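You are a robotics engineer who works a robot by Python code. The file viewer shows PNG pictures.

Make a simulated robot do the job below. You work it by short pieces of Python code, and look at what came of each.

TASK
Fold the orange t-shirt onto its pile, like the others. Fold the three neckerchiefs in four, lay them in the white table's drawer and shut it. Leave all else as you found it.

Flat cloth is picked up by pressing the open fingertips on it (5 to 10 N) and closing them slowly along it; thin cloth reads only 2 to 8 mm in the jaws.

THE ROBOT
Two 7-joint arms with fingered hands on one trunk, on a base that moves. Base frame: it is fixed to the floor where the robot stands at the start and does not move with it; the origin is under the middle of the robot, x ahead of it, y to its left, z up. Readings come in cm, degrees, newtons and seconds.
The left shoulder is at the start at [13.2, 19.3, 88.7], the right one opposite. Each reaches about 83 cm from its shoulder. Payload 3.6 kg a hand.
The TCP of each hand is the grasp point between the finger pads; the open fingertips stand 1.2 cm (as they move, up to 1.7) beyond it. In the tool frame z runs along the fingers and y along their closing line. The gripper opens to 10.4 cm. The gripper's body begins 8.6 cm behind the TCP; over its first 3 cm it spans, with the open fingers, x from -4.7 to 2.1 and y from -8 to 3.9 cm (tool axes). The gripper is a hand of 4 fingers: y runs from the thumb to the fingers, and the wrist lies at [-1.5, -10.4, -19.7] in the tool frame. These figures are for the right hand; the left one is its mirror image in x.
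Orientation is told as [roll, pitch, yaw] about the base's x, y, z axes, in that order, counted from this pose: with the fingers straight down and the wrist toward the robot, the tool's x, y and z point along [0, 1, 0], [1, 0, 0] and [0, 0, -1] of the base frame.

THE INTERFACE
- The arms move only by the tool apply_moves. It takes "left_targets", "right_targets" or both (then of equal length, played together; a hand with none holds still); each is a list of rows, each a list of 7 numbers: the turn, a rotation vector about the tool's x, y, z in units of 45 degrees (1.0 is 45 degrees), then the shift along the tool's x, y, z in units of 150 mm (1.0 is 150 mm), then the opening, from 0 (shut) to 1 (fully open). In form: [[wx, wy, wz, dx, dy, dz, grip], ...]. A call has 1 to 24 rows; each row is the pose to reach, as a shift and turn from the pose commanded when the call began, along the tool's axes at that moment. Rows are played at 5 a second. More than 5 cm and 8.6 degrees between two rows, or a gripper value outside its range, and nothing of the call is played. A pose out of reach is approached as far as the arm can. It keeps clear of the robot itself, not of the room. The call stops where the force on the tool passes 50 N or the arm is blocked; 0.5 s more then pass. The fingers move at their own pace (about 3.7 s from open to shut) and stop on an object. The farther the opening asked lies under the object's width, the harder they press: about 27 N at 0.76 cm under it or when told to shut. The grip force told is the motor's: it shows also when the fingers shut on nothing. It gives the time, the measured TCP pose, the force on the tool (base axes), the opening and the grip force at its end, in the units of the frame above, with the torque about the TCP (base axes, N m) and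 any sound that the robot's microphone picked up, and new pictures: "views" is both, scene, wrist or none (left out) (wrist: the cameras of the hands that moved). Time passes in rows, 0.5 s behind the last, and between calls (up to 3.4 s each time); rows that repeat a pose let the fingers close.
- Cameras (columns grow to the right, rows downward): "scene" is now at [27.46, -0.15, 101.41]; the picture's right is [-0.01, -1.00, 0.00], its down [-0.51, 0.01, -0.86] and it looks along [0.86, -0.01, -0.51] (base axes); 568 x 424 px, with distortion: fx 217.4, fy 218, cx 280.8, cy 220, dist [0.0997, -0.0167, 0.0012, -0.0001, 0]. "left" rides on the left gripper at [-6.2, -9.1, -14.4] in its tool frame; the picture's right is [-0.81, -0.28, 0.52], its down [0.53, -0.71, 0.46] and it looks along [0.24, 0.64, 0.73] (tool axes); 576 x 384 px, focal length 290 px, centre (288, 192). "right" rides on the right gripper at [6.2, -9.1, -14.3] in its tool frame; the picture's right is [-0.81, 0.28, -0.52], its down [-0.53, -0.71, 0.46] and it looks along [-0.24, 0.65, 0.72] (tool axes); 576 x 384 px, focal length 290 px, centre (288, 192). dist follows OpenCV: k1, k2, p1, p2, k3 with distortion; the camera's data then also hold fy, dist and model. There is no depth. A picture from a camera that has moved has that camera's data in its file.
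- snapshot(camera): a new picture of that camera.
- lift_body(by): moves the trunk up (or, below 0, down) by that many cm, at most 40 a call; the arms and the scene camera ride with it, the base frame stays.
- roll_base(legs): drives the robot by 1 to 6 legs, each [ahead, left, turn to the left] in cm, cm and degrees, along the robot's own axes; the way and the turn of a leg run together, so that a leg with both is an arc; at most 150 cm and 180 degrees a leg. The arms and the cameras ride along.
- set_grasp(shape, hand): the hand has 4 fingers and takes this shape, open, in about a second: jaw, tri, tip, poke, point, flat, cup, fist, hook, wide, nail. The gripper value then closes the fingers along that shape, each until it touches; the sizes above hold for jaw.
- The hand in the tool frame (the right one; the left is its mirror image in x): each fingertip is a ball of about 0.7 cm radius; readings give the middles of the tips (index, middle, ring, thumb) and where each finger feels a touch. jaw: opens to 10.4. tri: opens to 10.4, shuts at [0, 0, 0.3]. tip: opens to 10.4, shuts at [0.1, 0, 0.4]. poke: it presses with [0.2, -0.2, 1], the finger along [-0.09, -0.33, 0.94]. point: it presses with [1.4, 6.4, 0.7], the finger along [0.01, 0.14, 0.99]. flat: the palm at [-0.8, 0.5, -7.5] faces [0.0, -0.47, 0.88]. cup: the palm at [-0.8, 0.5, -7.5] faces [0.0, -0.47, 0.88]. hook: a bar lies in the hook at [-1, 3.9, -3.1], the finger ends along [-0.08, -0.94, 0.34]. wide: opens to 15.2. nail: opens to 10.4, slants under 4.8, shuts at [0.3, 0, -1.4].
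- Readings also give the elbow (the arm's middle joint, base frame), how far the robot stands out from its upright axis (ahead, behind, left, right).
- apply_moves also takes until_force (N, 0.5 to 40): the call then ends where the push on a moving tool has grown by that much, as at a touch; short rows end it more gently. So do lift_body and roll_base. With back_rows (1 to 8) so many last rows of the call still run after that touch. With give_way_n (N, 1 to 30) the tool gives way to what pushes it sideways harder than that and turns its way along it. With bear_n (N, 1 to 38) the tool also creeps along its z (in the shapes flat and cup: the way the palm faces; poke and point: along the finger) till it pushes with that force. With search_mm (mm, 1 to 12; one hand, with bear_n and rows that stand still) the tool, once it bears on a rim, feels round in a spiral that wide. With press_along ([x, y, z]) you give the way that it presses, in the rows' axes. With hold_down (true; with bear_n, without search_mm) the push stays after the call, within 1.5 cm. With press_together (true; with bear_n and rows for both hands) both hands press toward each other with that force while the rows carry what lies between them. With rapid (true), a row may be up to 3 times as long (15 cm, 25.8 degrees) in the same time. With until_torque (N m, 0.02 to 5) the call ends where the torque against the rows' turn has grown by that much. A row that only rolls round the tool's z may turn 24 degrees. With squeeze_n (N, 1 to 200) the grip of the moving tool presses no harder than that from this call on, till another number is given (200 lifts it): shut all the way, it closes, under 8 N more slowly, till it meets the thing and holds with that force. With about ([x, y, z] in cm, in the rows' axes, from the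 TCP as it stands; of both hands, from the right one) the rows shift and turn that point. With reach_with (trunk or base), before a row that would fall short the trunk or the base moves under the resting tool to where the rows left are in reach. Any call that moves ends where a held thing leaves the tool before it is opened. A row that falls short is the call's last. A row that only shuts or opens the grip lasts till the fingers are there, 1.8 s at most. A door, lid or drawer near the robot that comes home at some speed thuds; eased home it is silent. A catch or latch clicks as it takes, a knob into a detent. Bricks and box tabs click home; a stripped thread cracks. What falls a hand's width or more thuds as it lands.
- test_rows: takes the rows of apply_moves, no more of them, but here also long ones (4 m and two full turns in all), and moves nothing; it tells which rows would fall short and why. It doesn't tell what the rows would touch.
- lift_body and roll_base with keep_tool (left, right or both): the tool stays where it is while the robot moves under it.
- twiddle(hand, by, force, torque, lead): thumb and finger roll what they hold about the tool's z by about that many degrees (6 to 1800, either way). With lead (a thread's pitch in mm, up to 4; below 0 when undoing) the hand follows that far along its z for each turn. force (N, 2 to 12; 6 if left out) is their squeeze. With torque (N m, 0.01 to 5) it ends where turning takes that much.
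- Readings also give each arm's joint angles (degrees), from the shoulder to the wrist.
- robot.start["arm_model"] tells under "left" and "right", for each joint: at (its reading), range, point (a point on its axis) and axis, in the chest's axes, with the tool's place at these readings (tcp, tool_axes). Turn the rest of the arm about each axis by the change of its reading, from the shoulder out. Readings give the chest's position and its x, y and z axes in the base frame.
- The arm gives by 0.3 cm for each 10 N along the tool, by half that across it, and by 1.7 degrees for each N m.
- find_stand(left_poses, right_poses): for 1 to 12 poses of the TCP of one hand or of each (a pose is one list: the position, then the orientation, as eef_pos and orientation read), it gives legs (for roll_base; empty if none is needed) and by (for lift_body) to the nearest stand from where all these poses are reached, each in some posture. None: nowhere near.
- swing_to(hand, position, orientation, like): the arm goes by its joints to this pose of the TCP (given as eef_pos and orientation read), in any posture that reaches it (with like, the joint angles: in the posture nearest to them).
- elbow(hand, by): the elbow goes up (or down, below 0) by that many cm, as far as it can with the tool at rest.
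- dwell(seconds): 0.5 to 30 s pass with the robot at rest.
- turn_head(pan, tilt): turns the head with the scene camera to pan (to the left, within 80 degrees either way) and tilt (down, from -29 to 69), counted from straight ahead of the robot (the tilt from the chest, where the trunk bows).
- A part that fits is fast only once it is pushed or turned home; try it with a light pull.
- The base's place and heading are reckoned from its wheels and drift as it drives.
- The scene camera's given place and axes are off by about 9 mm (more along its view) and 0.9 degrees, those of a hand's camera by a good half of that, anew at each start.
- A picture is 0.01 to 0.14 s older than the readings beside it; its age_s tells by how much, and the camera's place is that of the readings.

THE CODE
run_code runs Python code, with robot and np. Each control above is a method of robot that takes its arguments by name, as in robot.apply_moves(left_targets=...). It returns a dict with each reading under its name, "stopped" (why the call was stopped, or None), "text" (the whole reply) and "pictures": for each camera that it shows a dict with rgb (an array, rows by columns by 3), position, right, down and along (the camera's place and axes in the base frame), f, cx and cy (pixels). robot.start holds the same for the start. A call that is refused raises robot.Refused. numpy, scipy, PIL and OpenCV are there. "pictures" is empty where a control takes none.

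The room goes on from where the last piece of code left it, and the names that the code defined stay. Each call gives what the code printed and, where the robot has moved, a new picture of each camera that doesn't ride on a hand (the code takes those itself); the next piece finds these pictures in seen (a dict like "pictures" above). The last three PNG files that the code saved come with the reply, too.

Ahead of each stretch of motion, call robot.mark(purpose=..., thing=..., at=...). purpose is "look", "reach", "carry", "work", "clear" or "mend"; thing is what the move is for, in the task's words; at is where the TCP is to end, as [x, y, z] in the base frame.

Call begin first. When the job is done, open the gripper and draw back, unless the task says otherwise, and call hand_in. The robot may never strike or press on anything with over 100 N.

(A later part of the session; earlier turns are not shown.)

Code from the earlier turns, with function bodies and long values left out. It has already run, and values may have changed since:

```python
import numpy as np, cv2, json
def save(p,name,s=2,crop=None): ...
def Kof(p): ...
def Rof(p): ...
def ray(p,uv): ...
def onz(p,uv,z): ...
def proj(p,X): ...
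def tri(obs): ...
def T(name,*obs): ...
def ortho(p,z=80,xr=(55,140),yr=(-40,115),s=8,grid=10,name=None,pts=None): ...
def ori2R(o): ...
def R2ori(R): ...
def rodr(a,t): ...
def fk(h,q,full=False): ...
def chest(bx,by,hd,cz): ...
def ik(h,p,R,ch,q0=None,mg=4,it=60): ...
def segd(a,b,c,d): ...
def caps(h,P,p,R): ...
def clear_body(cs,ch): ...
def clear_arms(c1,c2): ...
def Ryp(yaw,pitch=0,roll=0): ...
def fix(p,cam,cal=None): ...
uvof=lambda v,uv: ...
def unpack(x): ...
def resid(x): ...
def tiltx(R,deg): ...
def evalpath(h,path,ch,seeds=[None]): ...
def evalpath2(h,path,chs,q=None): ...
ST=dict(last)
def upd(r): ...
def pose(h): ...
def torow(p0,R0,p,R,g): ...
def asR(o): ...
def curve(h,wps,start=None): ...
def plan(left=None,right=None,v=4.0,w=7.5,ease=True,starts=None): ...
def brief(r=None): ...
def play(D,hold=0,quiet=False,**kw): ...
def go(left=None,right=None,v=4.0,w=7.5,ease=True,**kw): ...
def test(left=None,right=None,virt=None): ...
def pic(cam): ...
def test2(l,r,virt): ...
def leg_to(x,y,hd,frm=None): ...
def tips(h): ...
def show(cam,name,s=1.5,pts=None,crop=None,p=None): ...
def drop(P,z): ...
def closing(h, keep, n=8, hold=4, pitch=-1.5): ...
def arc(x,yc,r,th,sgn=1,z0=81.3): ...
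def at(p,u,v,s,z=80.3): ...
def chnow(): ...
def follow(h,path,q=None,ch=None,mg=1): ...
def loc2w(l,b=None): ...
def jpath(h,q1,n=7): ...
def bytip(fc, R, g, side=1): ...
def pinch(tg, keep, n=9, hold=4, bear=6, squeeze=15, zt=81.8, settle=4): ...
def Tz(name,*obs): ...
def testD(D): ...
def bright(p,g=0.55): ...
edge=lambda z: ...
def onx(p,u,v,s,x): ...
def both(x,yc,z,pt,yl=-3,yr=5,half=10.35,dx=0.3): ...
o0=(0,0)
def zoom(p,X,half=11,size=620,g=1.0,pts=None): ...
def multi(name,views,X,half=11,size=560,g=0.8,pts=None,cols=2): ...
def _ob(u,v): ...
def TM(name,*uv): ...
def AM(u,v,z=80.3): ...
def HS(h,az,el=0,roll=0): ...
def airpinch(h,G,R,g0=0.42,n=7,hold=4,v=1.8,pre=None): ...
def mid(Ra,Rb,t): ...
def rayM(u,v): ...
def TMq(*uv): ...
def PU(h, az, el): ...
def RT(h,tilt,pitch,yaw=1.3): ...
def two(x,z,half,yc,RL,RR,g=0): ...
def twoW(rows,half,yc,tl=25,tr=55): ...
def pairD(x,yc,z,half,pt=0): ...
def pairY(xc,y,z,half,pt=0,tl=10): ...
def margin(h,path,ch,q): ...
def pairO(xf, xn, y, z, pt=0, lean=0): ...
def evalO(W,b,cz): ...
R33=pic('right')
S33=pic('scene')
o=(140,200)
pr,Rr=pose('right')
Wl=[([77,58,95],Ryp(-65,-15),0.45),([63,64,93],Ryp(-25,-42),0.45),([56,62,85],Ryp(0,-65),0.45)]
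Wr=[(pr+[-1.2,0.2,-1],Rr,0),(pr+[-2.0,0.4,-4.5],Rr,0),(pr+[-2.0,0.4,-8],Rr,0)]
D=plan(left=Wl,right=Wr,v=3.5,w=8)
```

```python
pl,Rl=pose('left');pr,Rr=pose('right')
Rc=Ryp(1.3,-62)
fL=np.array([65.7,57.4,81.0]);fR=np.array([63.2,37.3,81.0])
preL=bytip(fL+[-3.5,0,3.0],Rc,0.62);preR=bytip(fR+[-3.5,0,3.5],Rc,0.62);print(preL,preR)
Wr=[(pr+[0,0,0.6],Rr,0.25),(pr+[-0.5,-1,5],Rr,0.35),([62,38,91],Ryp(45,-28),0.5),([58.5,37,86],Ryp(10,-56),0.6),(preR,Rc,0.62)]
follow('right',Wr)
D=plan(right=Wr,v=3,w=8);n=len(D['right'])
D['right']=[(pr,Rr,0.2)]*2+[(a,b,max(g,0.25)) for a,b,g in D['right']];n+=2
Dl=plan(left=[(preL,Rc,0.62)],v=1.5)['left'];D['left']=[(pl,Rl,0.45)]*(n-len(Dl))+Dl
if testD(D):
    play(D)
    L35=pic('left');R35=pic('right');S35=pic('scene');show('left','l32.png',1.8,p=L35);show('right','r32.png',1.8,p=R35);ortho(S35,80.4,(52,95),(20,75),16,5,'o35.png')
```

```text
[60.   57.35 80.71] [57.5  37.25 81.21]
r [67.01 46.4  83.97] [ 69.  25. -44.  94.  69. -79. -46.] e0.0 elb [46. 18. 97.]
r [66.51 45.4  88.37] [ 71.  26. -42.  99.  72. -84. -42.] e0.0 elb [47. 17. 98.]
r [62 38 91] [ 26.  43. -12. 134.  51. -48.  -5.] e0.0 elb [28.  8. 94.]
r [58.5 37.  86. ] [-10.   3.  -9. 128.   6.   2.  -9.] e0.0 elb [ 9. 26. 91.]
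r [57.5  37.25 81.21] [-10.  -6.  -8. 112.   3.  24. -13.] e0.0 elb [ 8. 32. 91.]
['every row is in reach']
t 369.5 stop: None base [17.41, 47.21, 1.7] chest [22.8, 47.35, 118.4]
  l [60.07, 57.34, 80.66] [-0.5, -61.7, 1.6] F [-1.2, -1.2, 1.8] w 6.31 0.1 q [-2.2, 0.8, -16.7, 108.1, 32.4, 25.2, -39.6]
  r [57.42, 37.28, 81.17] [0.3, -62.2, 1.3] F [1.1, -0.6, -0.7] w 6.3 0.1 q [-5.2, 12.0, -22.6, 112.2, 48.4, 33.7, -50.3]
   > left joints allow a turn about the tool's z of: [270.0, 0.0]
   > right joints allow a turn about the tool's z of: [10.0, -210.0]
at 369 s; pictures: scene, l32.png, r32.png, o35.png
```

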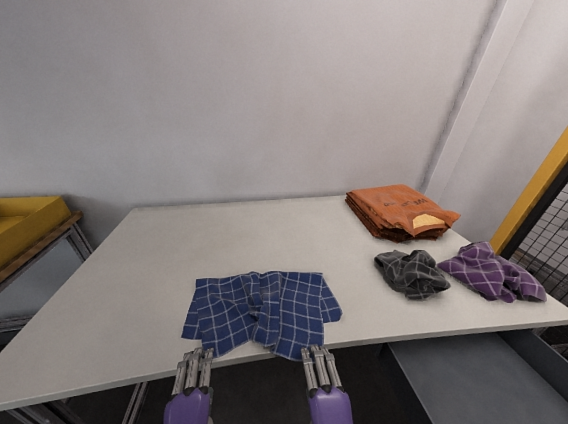

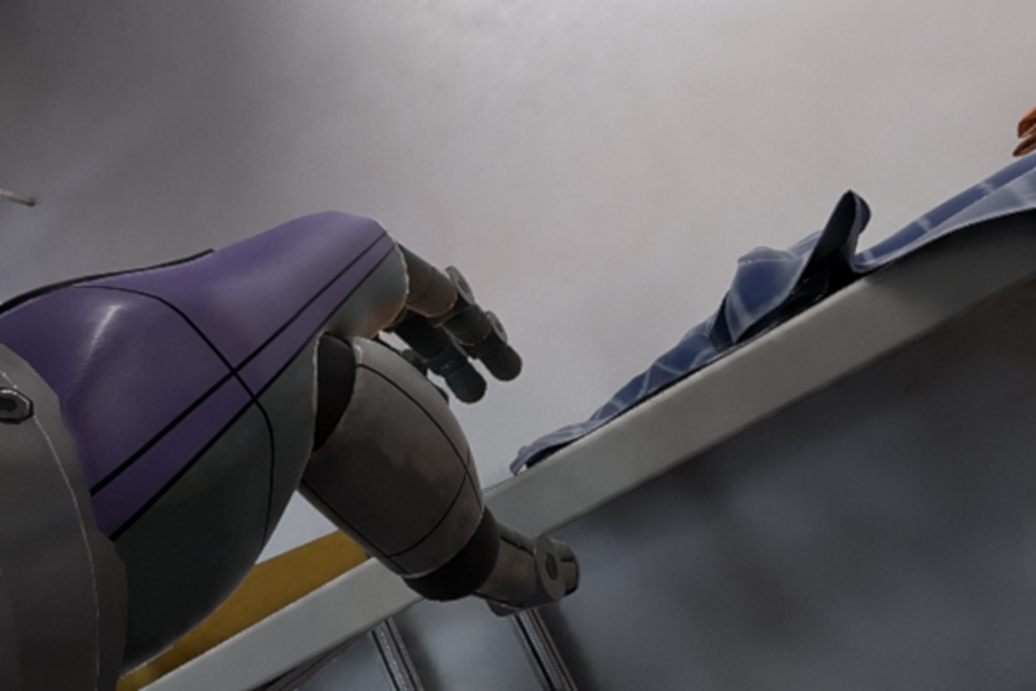

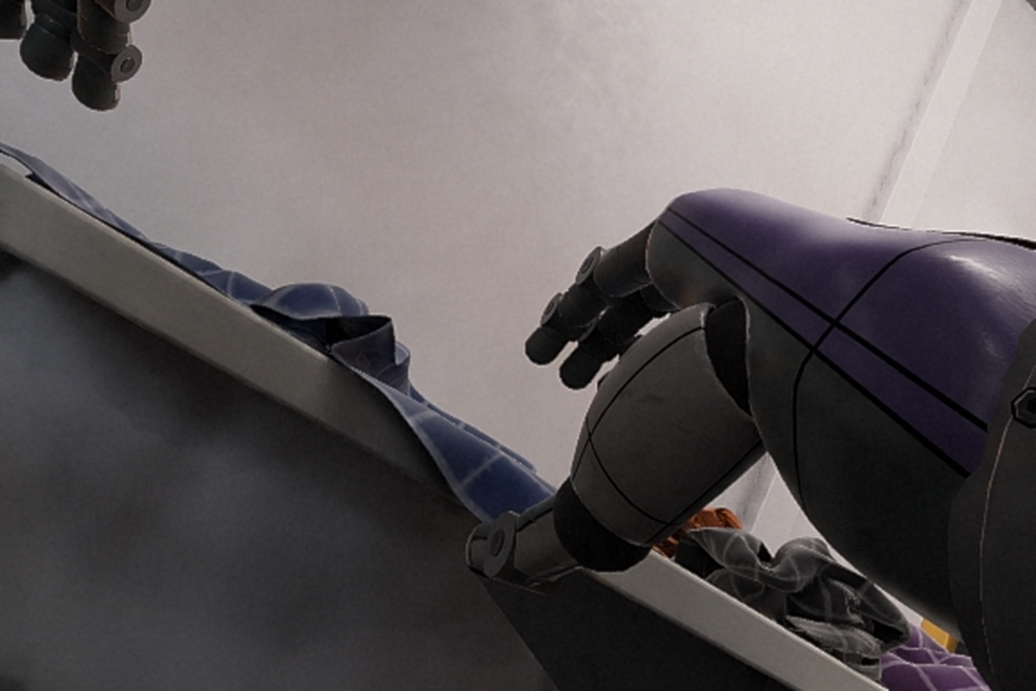

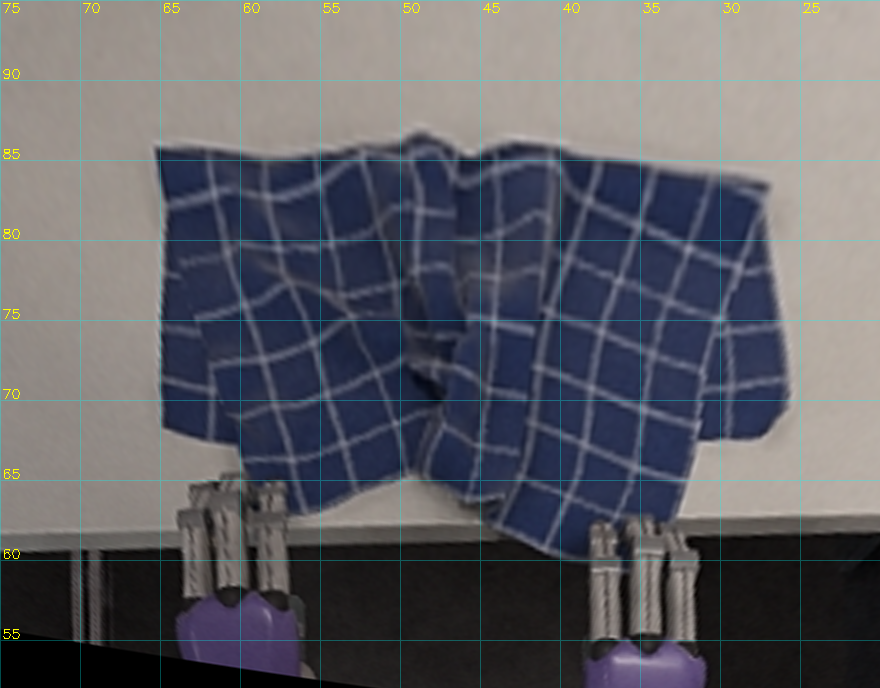

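```python
F0={h:np.array(ST[h+'_force']) for h in('left','right')}
fL=np.array([65.7,57.4,80.95]);fR=np.array([63.5,37.0,80.95])
r=go([(bytip(fL+[-0.6,0,1.3],Rc,0.62),Rc,0.62),(bytip(fL,Rc,0.62),Rc,0.62)],[(bytip(fR+[-0.6,0,1.3],Rc,0.62),Rc,0.62),(bytip(fR,Rc,0.62),Rc,0.62)],v=1.2,hold=1)
for h in F0: print(h,(np.array(ST[h+'_force'])-F0[h]).round(1),tips(h).round(2).tolist(),ST.get(h+'_touch'))
L36=pic('left');R36=pic('right');show('left','l32.png',1.8,p=L36);show('right','r32.png',1.8,p=R36)
```

```text
t 371.1 stop: None base [17.41, 47.21, 1.7] chest [22.81, 47.36, 118.4]
  l [63.47, 57.37, 77.68] [0.5, -61.9, 1.2] F [-1.3, -1.1, 2.0] w 6.31 0.1 q [5.6, 0.5, -16.8, 97.3, 32.0, 28.6, -37.4]
  r [61.37, 36.92, 77.7] [-0.6, -61.7, 1.6] F [0.9, 0.2, -0.1] w 6.31 0.1 q [3.1, 11.1, -22.5, 101.4, 48.1, 34.8, -46.6]
   > left joints allow a turn about the tool's z of: [280.0, 0.0]
   > right joints allow a turn about the tool's z of: [20.0, -230.0]
left [-0.1  0.1  0.2] [[65.67, 56.86, 80.94], [65.59, 58.62, 80.9], [65.35, 60.25, 81.13], [61.87, 57.35, 74.0]] None
right [-0.2  0.8  0.6] [[63.51, 37.58, 80.91], [63.62, 35.87, 80.9], [63.37, 34.2, 81.18], [59.81, 36.89, 74.08]] [[0.77, 0.69, -1.17], None, [-2.84, 0.47, -0.91], [0.03, -0.25, -0.44]]
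at 371 s; pictures: scene, l32.png, r32.png
```

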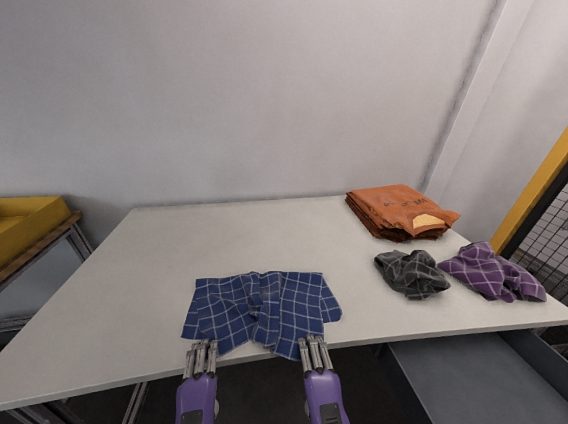

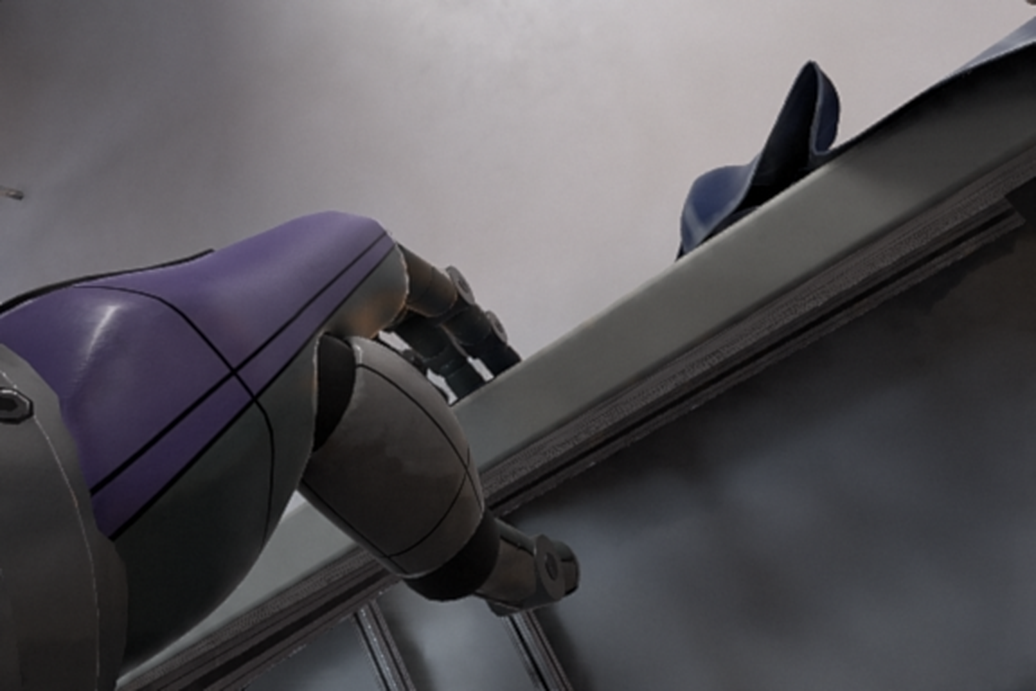

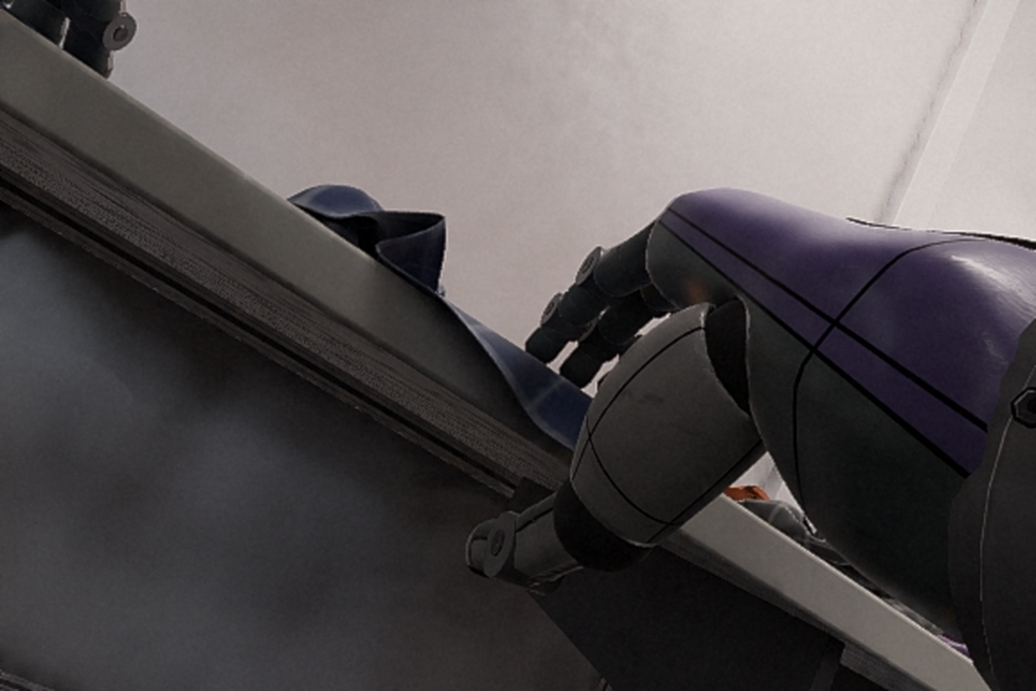

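```python
def clampseq(f0,xe,R,g0,ndrag=5,n=9,hold=4,dz=-0.22,back=0.95):
    # f0: finger-row centre now; xe: where the drag ends (table edge + 0.3)
    out=[];f0=np.array(f0,float);g1=min(g0,0.5)
    for i in range(ndrag):
        t=i/(ndrag-1);f=np.array([f0[0]+(xe-f0[0])*t,f0[1],f0[2]+dz]);g=g0+(g1-g0)*t;out.append((bytip(f,R,g),R,g))
    for i in range(n+hold):
        t=min(1,(i+1)/n);g=g1*(1-t);f=np.array([xe-back*np.clip((t-0.3)/0.5,0,1),f0[1],f0[2]+dz*(1-t)]);out.append((bytip(f,R,g),R,g))
    return out
D={'left':clampseq(fL,62.8,Rc,0.62),'right':clampseq(fR,63.3,Rc,0.62,dz=-0.1)}
r=play(D,squeeze_n=15)
print(r['left_fingertips'],r['right_fingertips'])
L36=pic('left');R36=pic('right');show('left','l32.png',1.8,p=L36);show('right','r32.png',1.8,p=R36)
```

```text
t 375.5 stop: None base [17.41, 47.21, 1.7] chest [22.76, 47.38, 118.4]
  l [61.11, 57.46, 80.51] [0.4, -62.2, 0.8] F [-2.6, -1.0, 2.8] w 0.0 15.0 q [-0.3, 0.4, -16.3, 106.4, 31.6, 25.1, -38.9]
  r [61.53, 36.98, 80.65] [0.2, -62.4, 0.9] F [0.4, 0.2, 3.8] w 0.0 15.0 q [1.2, 9.6, -20.4, 107.6, 49.2, 30.3, -49.8]
   > left_mean force: [-2.43, -1.13, 3.15]
   > right_mean force: [0.66, 0.1, 2.2]
   > left joints allow a turn about the tool's z of: [270.0, 0.0]
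   > right joints allow a turn about the tool's z of: [20.0, -220.0]
[[-0.67, 0.19, 0.34], [1.04, 0.18, 0.57], [2.83, -0.02, 0.06], [0.09, -0.55, 0.26]] [[0.83, 0.28, 0.33], [-1.2, 0.16, 0.46], [-2.81, 0.02, 0.02], [-0.12, -0.68, 0.33]]
at 376 s; pictures: scene, l32.png, r32.png
```

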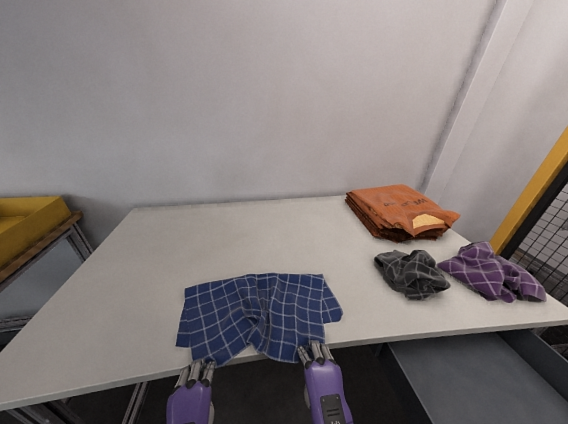

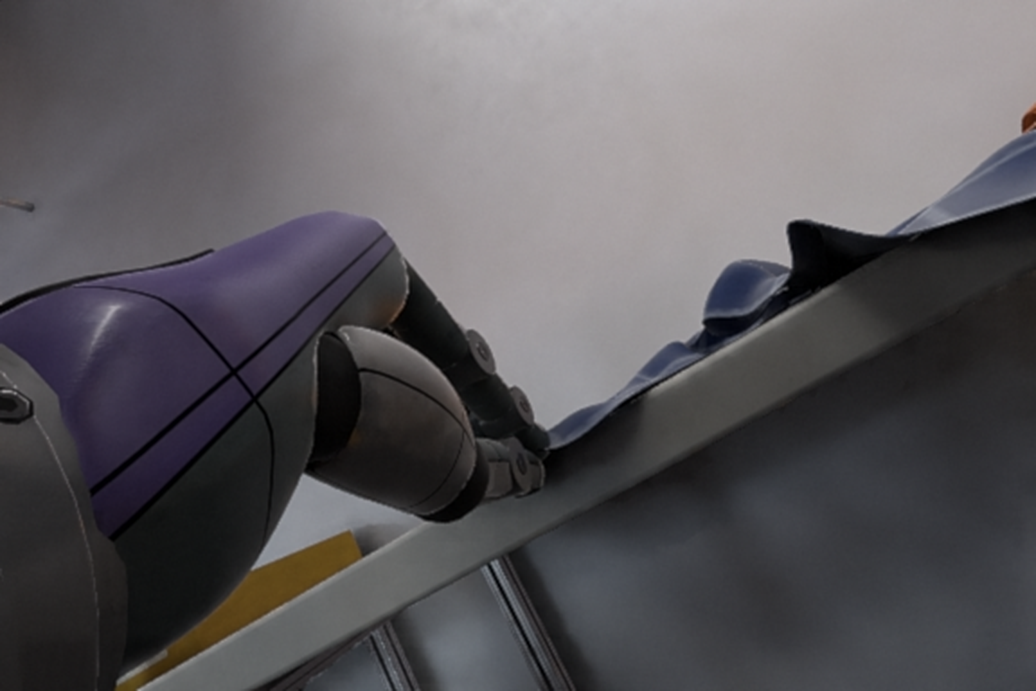

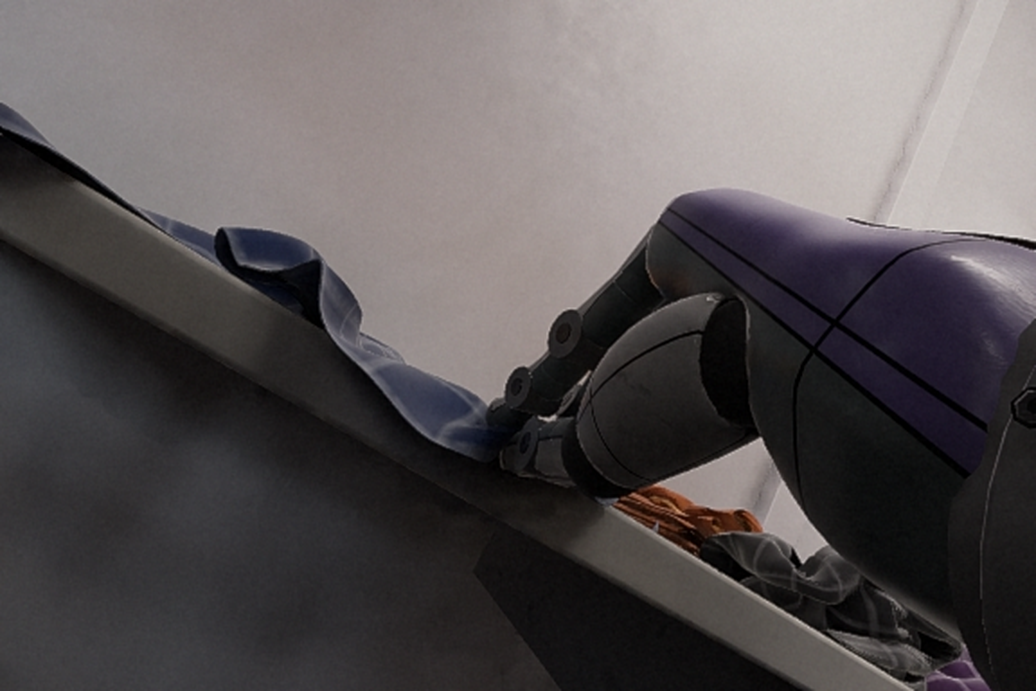

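```python
S36=pic('scene');L36=pic('left');R36=pic('right')
multi('m.png',[S36,L36],[62,57.5,80.3],half=5,size=600,cols=2,g=0.45)
multi('m2.png',[S36,R36],[62,37,80.3],half=5,size=600,cols=2,g=0.45)
print(tips('left').round(2),tips('right').round(2));print([l for l in ST['text'].split('\n') if 'touch' in l])
```

```text
[[61.51 56.8  80.52]
 [61.68 58.51 80.41]
 [61.1  60.29 80.47]
 [61.08 57.55 79.9 ]] [[61.94 37.82 80.75]
 [62.03 35.79 80.58]
 [61.61 34.17 80.65]
 [61.51 36.86 79.89]]
[]
at 376 s; pictures: m.png, m2.png
```

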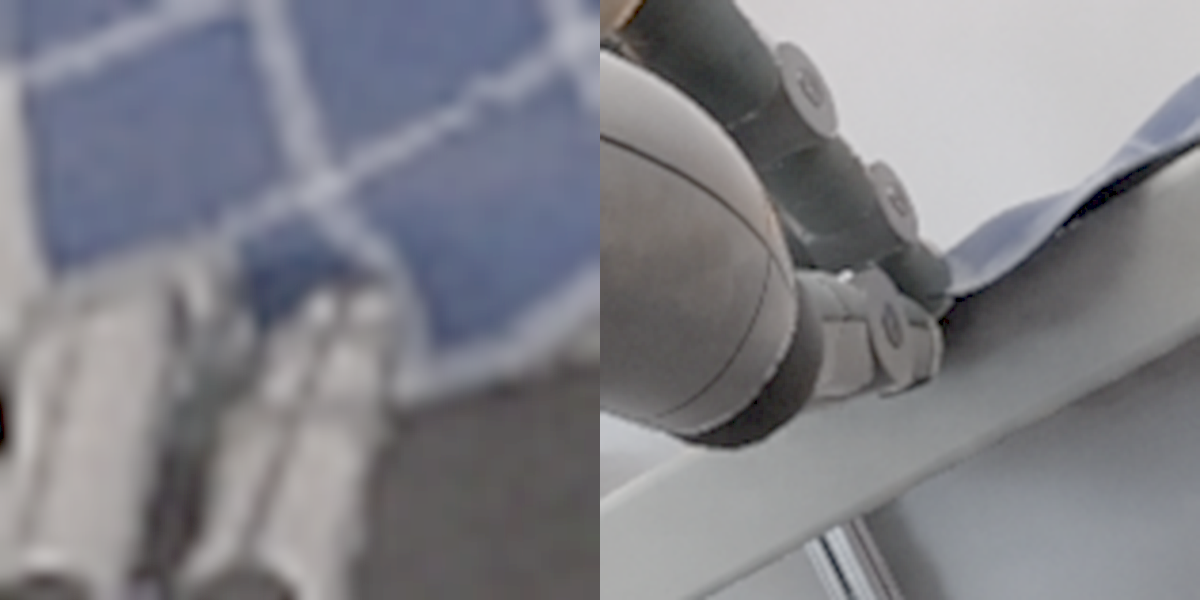

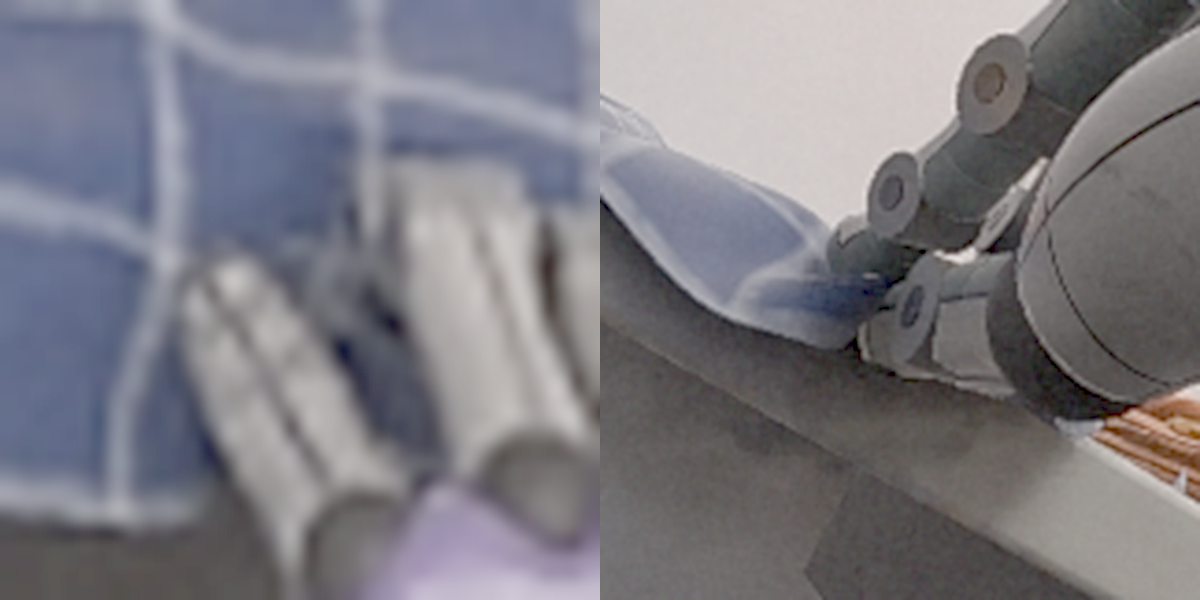

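```python
pl,Rl=pose('left');pr,Rr=pose('right')
Rm=Ryp(1.3,-55)
r=go([(pl+[0.5,0.3,2.5],Rl,0),(pl+[2,3,7],Rm,0)],[(pr+[0.5,-0.3,2.5],Rr,0),(pr+[2,-3,7],Rm,0)],v=1.8)
S36=pic('scene');L36=pic('left');R36=pic('right');show('left','l32.png',1.8,p=L36);show('right','r32.png',1.8,p=R36);show('scene','s32.png',4,crop=(140,220,400,424),p=S36)
```

```text
t 378.8 stop: None base [17.41, 47.21, 1.7] chest [22.81, 47.36, 118.38]
  l [63.17, 60.45, 87.57] [-0.1, -55.3, 1.5] F [-1.2, -1.2, 1.7] w 0.0 15.3 q [5.1, 15.1, -21.8, 126.0, 108.2, 27.4, -106.2]
  r [63.64, 33.96, 87.48] [0.2, -54.7, 1.1] F [0.9, 0.2, -0.7] w 0.0 15.2 q [2.7, 15.6, -16.8, 127.3, 112.4, 24.1, -107.9]
   > left joints allow a turn about the tool's z of: [80.0, -20.0]
   > right joints allow a turn about the tool's z of: [20.0, -80.0]
at 379 s; pictures: scene, l32.png, r32.png, s32.png
```

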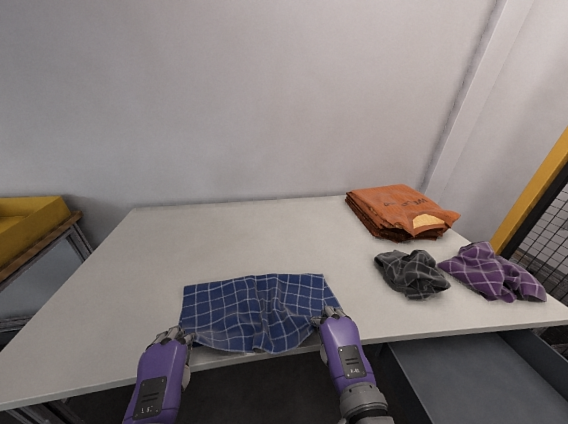

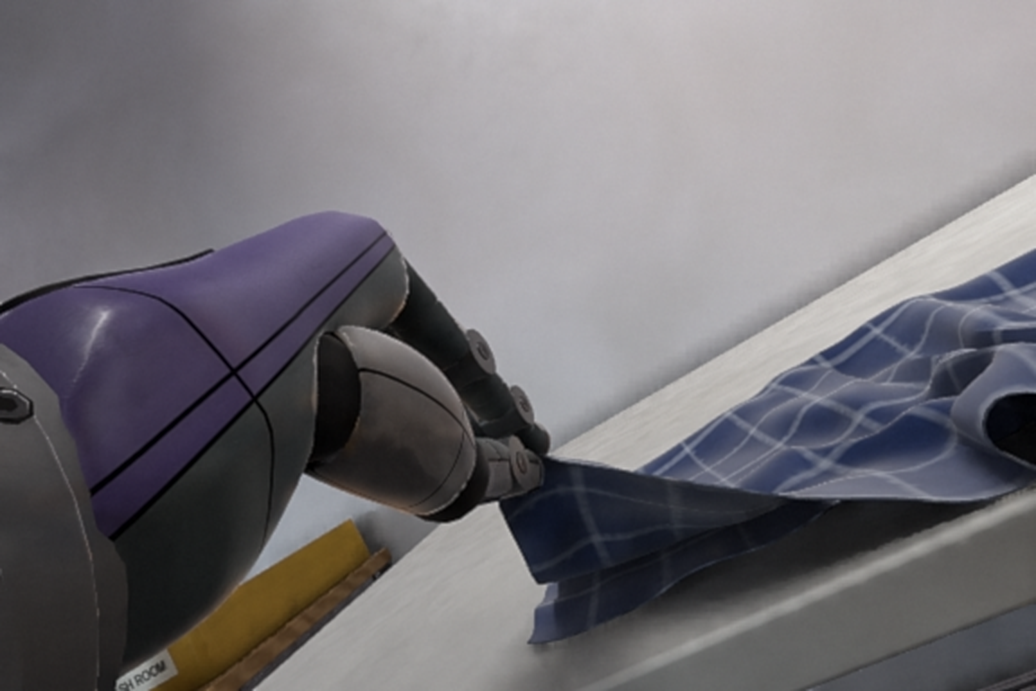

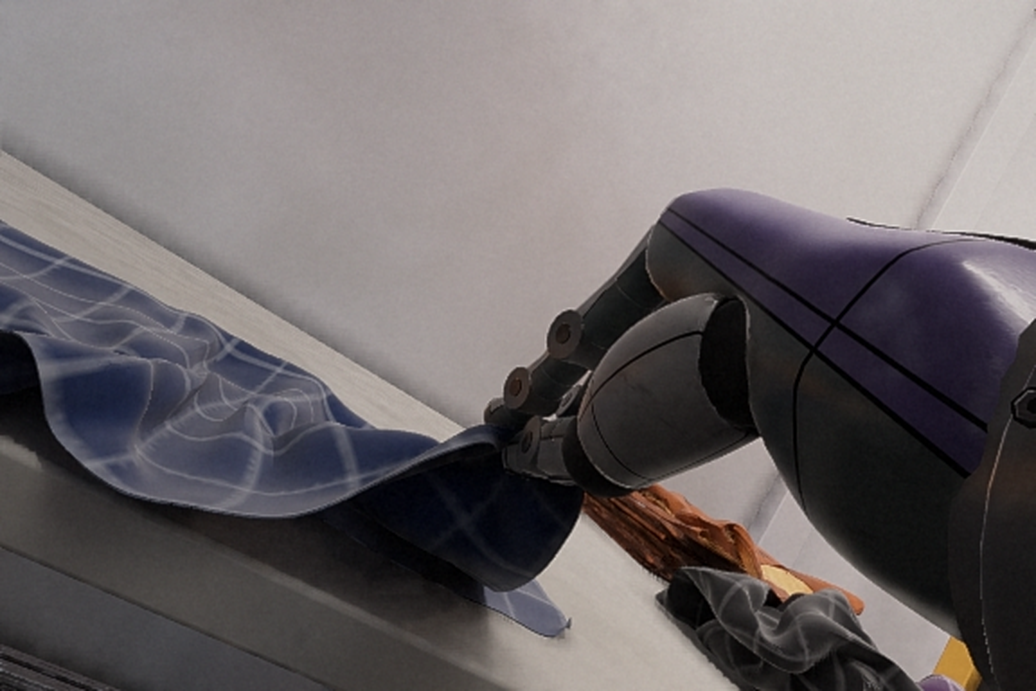

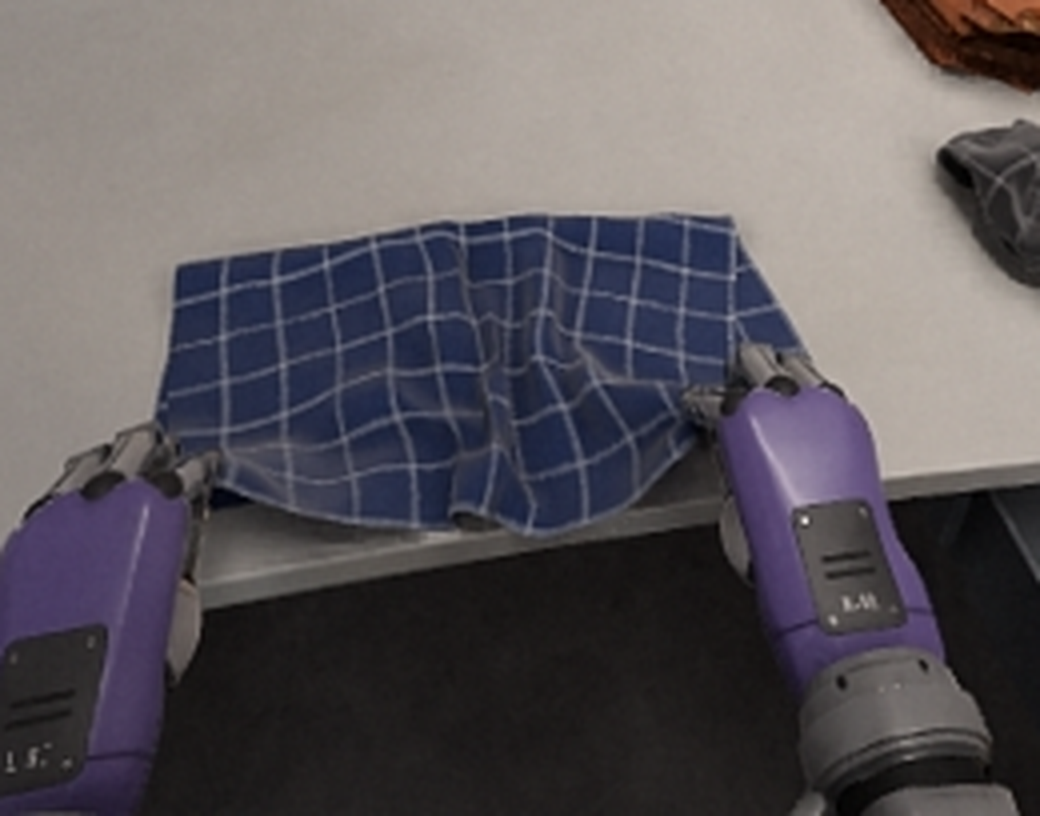

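```python
def rowsW(rows,yc,tl=0,tr=0):
    W=[two(x,z,hf,yc,RT('left',tl,pt),RT('right',tr,pt)) for x,z,pt,hf in rows]
    return [w[0] for w in W],[w[1] for w in W]
Wl,Wr=rowsW([(68,98,-45,16.5),(67,111,-40,17.4),(61,118,-35,17.6),(60.5,114.5,-30,17.6),(66,109,-22,17.6),(76,104.5,-18,17.6),(85,102,-18,17.6),(92,100.5,-20,17.6)],47.0)
follow('left',Wl);follow('right',Wr)
D=plan(left=Wl,right=Wr,v=3.5,w=8);print(len(D['left']));testD(D)
```

```text
l [67.63 63.45 98.  ] [  30.   29.  -23.  141.  160.   62. -138.] e0.0 elb [28. 81. 90.]
l [ 66.61  64.33 111.  ] [  59.    1.  -15.  143.  163.  101. -171.] e3.3 elb [43. 67. 92.]
l [ 60.6  64.4 118. ] [  73.   -1.  -16.  143.  163.  114. -171.] e7.4 elb [48. 66. 98.]
l [ 60.1   64.38 114.5 ] [  67.   -1.  -16.  143.  163.  114. -171.] e7.7 elb [46. 66. 95.]
l [ 65.6   64.51 109.  ] [  61.   -0.  -15.  143.  163.  114. -171.] e3.8 elb [43. 66. 93.]
l [ 75.6   64.74 104.5 ] [  64.   -4.  -10.  119.  163.  101. -171.] e4.0 elb [45. 65. 94.]
l [ 84.6   64.94 102.  ] [  71.   -7.   -5.   96.  163.   84. -171.] e3.8 elb [48. 63. 97.]
l [ 91.6  65.1 100.5] [  79.   -7.   -1.   75.  163.   69. -171.] e3.3 elb [ 50.  63. 100.]
r [68.37 30.45 98.  ] [  28.   37.  -20.  141.  163.   59. -132.] e0.0 elb [29. 10. 92.]
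r [ 67.39  29.53 111.  ] [  58.    3.  -12.  143.  163.  101. -171.] e4.5 elb [44. 28. 92.]
r [ 61.4  29.2 118. ] [  73.    2.  -13.  143.  163.  114. -171.] e8.3 elb [49. 28. 98.]
r [ 60.9   29.18 114.5 ] [  67.    2.  -13.  143.  163.  114. -171.] e8.6 elb [47. 28. 95.]
r [ 66.4   29.31 109.  ] [  60.    2.  -13.  143.  163.  114. -171.] e4.9 elb [44. 28. 93.]
r [ 76.4   29.54 104.5 ] [  64.   -1.   -8.  120.  163.  100. -171.] e5.0 elb [46. 30. 94.]
r [ 85.4   29.74 102.  ] [  71.   -4.   -4.   97.  163.   84. -171.] e4.7 elb [48. 31. 97.]
r [ 92.4  29.9 100.5] [  79.   -5.    0.   75.  163.   69. -171.] e4.1 elb [ 51.  32. 100.]
23
['left hand would fall short: row 6, 7, 8, 9, 10, 11, 12, 13, 14, 15, 16, 17, 18, 19, 20, 21, 22, 23 (row 6: joint 4, 5 at its end (1 is at the shoulder); short by 3.3 cm and 2.0 degrees; another posture of the arm reaches the last pose; with reach_with the robot looks for a place from which the rows are in reach)', 'right hand would fall short: row 5, 6, 7, 8, 9, 10, 11, 12, 13, 14, 15, 16, 17, 18, 19, 20, 21, 22, 23 (row 5: joint 4, 5 at its end (1 is at the shoulder); short by 0.7 cm and 0.0 degrees; another posture of the arm reaches the last pose; with reach_with the robot looks for a place from which the rows are in reach)']
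at 383 s; pictures: scene
```

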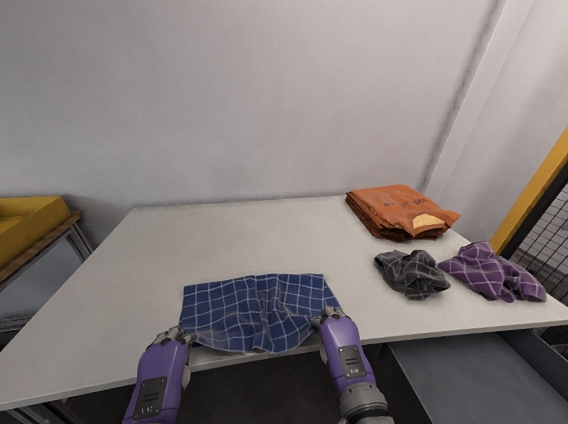

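```python
def fkw(h,q,ch=None):
    c,Rc=ch or chnow();p,R=fk(h,np.array(q,float))[:2];return Rc@p+c,Rc@R
def posik(h,q,p,free=(0,1,2,3),ch=None):
    q=np.array(q,float)
    for k in range(30):
        p0=fkw(h,q,ch)[0];e=np.array(p)-p0
        if np.linalg.norm(e)<0.02:break
        J=np.array([(fkw(h,q+np.eye(7)[j]*0.1,ch)[0]-p0)/0.1 for j in free]).T
        q[list(free)]+=J.T@np.linalg.solve(J@J.T+1e-3*np.eye(3),e)
    return q
Wb={}
for h,s in(('left',1),('right',-1)):
    q=np.array(ST[h+'_joint angles'],float);p=pose(h)[0];Wb[h]=[]
    for t,q6 in((.25,13),(.5,0),(.75,-14),(1,-28)):
        q[5]=q6;pt=p+np.array([4,s*1.5,3])*t;q=posik(h,q,pt);P,R=fkw(h,q);Wb[h].append((pt,R,0));print(h,q.round(),R2ori(R).round(),R[:,2].round(2))
Wl,Wr=rowsW([(69,100,-35,16.5),(67,111,-35,17.4),(61,118,-28,17.6),(60.5,114.5,-22,17.6),(66,109,-18,17.6),(76,104.5,-15,17.6),(85,102,-18,17.6),(92,100.5,-20,17.6)],47.0,25,25)
D=plan(left=Wb['left']+Wl,right=Wb['right']+Wr,v=3.5,w=8);print(len(D['left']));testD(D)
testD({h:D[h][:24] for h in D})
```

```text
left [   5.   17.  -15.  124.  108.   13. -106.] [ 11. -58. -16.] [ 0.86 -0.06 -0.52]
left [   7.   18.  -10.  122.  108.    0. -106.] [ 22. -59. -33.] [ 0.87 -0.13 -0.47]
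left [  10.   18.   -4.  119.  108.  -14. -106.] [ 33. -58. -51.] [ 0.87 -0.22 -0.44]
left [  15.   19.    1.  115.  108.  -28. -106.] [ 41. -56. -66.] [ 0.85 -0.31 -0.42]
right [   3.   17.  -12.  126.  112.   13. -108.] [ -8. -58.  14.] [ 0.84  0.07 -0.53]
right [   5.   18.   -6.  123.  112.    0. -108.] [-18. -59.  31.] [ 0.86  0.15 -0.48]
right [   8.   18.   -0.  119.  112.  -14. -108.] [-29. -59.  48.] [ 0.86  0.23 -0.45]
right [  12.   18.    4.  115.  112.  -28. -108.] [-38. -58.  64.] [ 0.85  0.33 -0.42]
30
['left hand would fall short: row 14, 15, 16 (row 14: joint 4 at its end (1 is at the shoulder); short by 1.9 cm and 1.0 degrees; another posture of the arm reaches the last pose; with reach_with the robot looks for a place from which the rows are in reach)', 'right hand would fall short: row 15 (row 15: joint 4 at its end (1 is at the shoulder); short by 2.3 cm and 5.0 degrees; another posture of the arm reaches the last pose; with reach_with the robot looks for a place from which the rows are in reach)']
['left hand would fall short: row 17, 18, 19, 20 (row 17: joint 4 at its end (1 is at the shoulder); short by 1.9 cm and 1.0 degrees; another posture of the arm reaches the last pose; with reach_with the robot looks for a place from which the rows are in reach)', 'right hand would fall short: row 18, 19 (row 18: joint 4 at its end (1 is at the shoulder); short by 1.2 cm and 1.0 degrees; another posture of the arm reaches the last pose; with reach_with the robot looks for a place from which the rows are in reach)']
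at 383 s; pictures: scene
```

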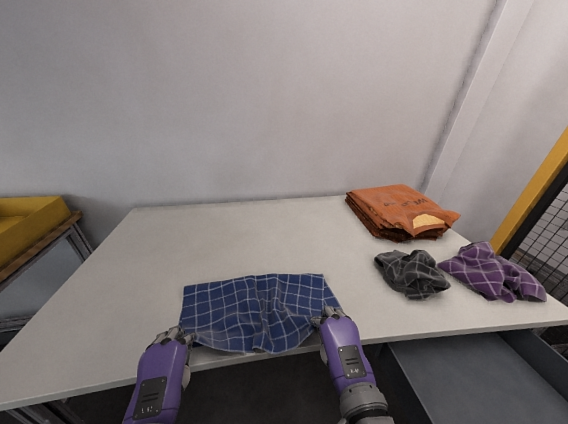

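```python
robot.mark(purpose='mend',thing='blue neckerchief (lay flat and fold in half again)',at=[92,47,100.5])
Wl,Wr=rowsW([(69,100,-35,16.5),(67,111,-28,17.4),(62,117.5,-16,17.6),(61,114.5,-10,17.6),(66,109,-12,17.6),(76,104.5,-15,17.6),(85,102,-18,17.6),(92,100.5,-20,17.6)],47.0,32,32)
D=plan(left=Wb['left']+Wl,right=Wb['right']+Wr,v=3.5,w=8);print(len(D['left']))
if testD(D):
    r=play(D,hold=1)
    S37=pic('scene');show('scene','s28.png',4,p=S37,crop=(100,140,400,380))
    ortho(S37,80.3,(55,100),(15,80),14,10,'o28.png')
```

```text
30
['every row is in reach']
t 389.8 stop: None base [17.4, 47.21, 1.7] chest [22.78, 47.35, 118.47]
  l [91.63, 64.89, 100.54] [-31.9, -19.8, 0.7] F [-0.5, -1.7, 1.0] w 0.0 14.7 q [81.0, 21.1, -17.8, 66.4, 53.5, -54.5, 9.5]
  r [92.42, 29.91, 100.51] [32.0, -20.0, 1.1] F [0.5, 0.0, -0.6] w 0.0 14.8 q [80.3, 23.4, -14.7, 65.6, 55.6, -55.4, 6.1]
   > left joints allow a turn about the tool's z of: [40.0, -100.0]
   > right joints allow a turn about the tool's z of: [100.0, -40.0]
at 390 s; pictures: scene, s28.png, o28.png
```

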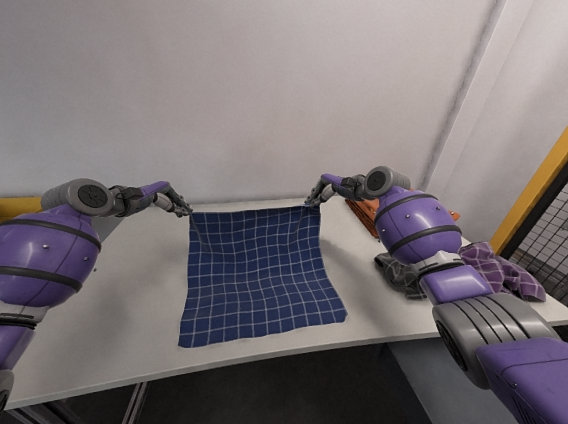

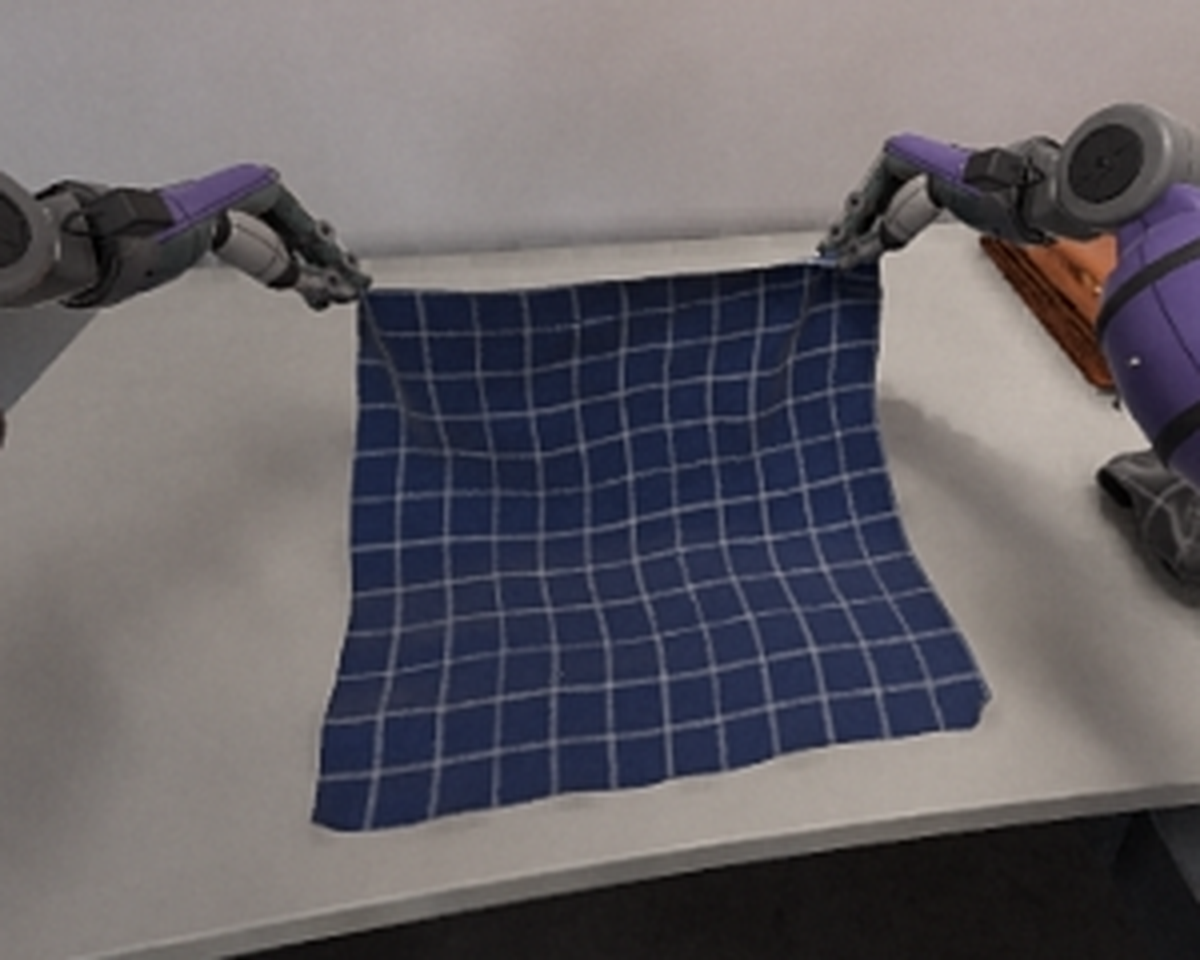

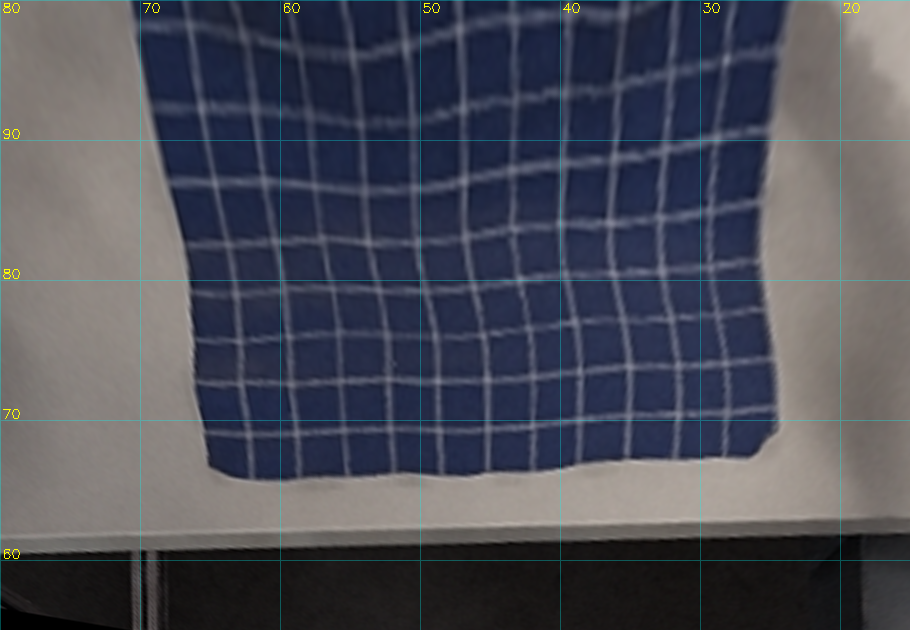

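```python
def foldback(xl,yl,xr,yr,xm,rad,tl=28,tr=28,zend=82.5,ptE=-45,pt0=-22):
    # ends: left (xl,yl), right (xr,yr); xm: fold line x ; arc radius rad
    Wl=[];Wr=[]
    for th,k in((92,.1),(118,.35),(143,.65),(162,.9)):
        t=np.radians(th);pt=pt0+(ptE-pt0)*k
        for W,xe,ye,h,tt in((Wl,xl,yl,'left',tl),(Wr,xr,yr,'right',tr)):
            c=xm+(xe-(xl+xr)/2)*0.5;a=c-xe;y0=pose(h)[0][1]
            W.append(([c+a*np.cos(t),y0+(ye-y0)*k,81.0+rad*np.sin(t)],RT(h,tt,pt),0))
    Wl.append(([xl,yl,zend],RT('left',tl,ptE),0));Wr.append(([xr,yr,zend],RT('right',tr,ptE),0))
    return Wl,Wr
Wl,Wr=foldback(68.0,63.6,70.0,28.3,87,17.3)
follow('left',Wl);follow('right',Wr)
D=plan(left=Wl,right=Wr,v=2.6,w=8);print(len(D['left']))
if testD(D):
    r=play(D,hold=1)
    S29=pic('scene');L29=pic('left');R29=pic('right')
    show('left','l29.png',1.8,p=L29);show('right','r29.png',1.8,p=R29)
    ortho(S29,80.6,(55,100),(15,80),14,10,'o29.png')
```

```text
l [85.85 64.76 98.29] [ 66.  26. -17.  90.  44. -53.  20.] e0.0 elb [43. 80. 97.]
l [77.81 64.44 96.27] [ 47.  31. -11. 111.  39. -48.  25.] e0.0 elb [35. 83. 93.]
l [71.73 64.05 91.41] [ 28.  31.  -8. 119.  34. -32.  22.] e0.0 elb [27. 83. 91.]
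l [68.91 63.73 86.35] [ 18.  31. -10. 115.  33. -14.  16.] e0.0 elb [22. 82. 90.]
l [68.  63.6 82.5] [ 17.  32. -15. 108.  33.  -2.  13.] e0.0 elb [21. 83. 91.]
r [86.89 29.75 98.29] [ 65.  28. -13.  88.  49. -54.  15.] e0.0 elb [45. 14. 97.]
r [79.28 29.35 96.27] [ 46.  33.  -7. 108.  47. -47.  18.] e0.0 elb [37. 12. 93.]
r [73.52 28.86 91.41] [ 27.  34.  -2. 115.  47. -31.  12.] e0.0 elb [28. 11. 92.]
r [70.86 28.46 86.35] [ 18.  39.  -8. 111.  54.  -9.   2.] e0.0 elb [24.  9. 93.]
r [70.  28.3 82.5] [ 19.  45. -20. 104.  57.   7.   1.] e0.0 elb [25.  7. 95.]
14
['every row is in reach']
t 393.8 stop: None base [17.41, 47.21, 1.7] chest [22.8, 47.36, 118.41]
  l [68.05, 63.58, 82.46] [-27.8, -45.4, 1.5] F [-1.2, -2.1, 1.8] w 0.0 14.9 q [16.4, 31.5, -14.6, 108.4, 33.3, -1.8, 12.3]
  r [70.08, 28.37, 82.54] [28.2, -45.3, 1.3] F [0.7, 0.2, 0.0] w 0.0 15.4 q [20.1, 45.6, -20.7, 103.8, 59.4, 7.9, -0.7]
   > left joints allow a turn about the tool's z of: [270.0, -30.0]
   > right joints allow a turn about the tool's z of: [30.0, -260.0]
at 394 s; pictures: scene, l29.png, r29.png, o29.png
```

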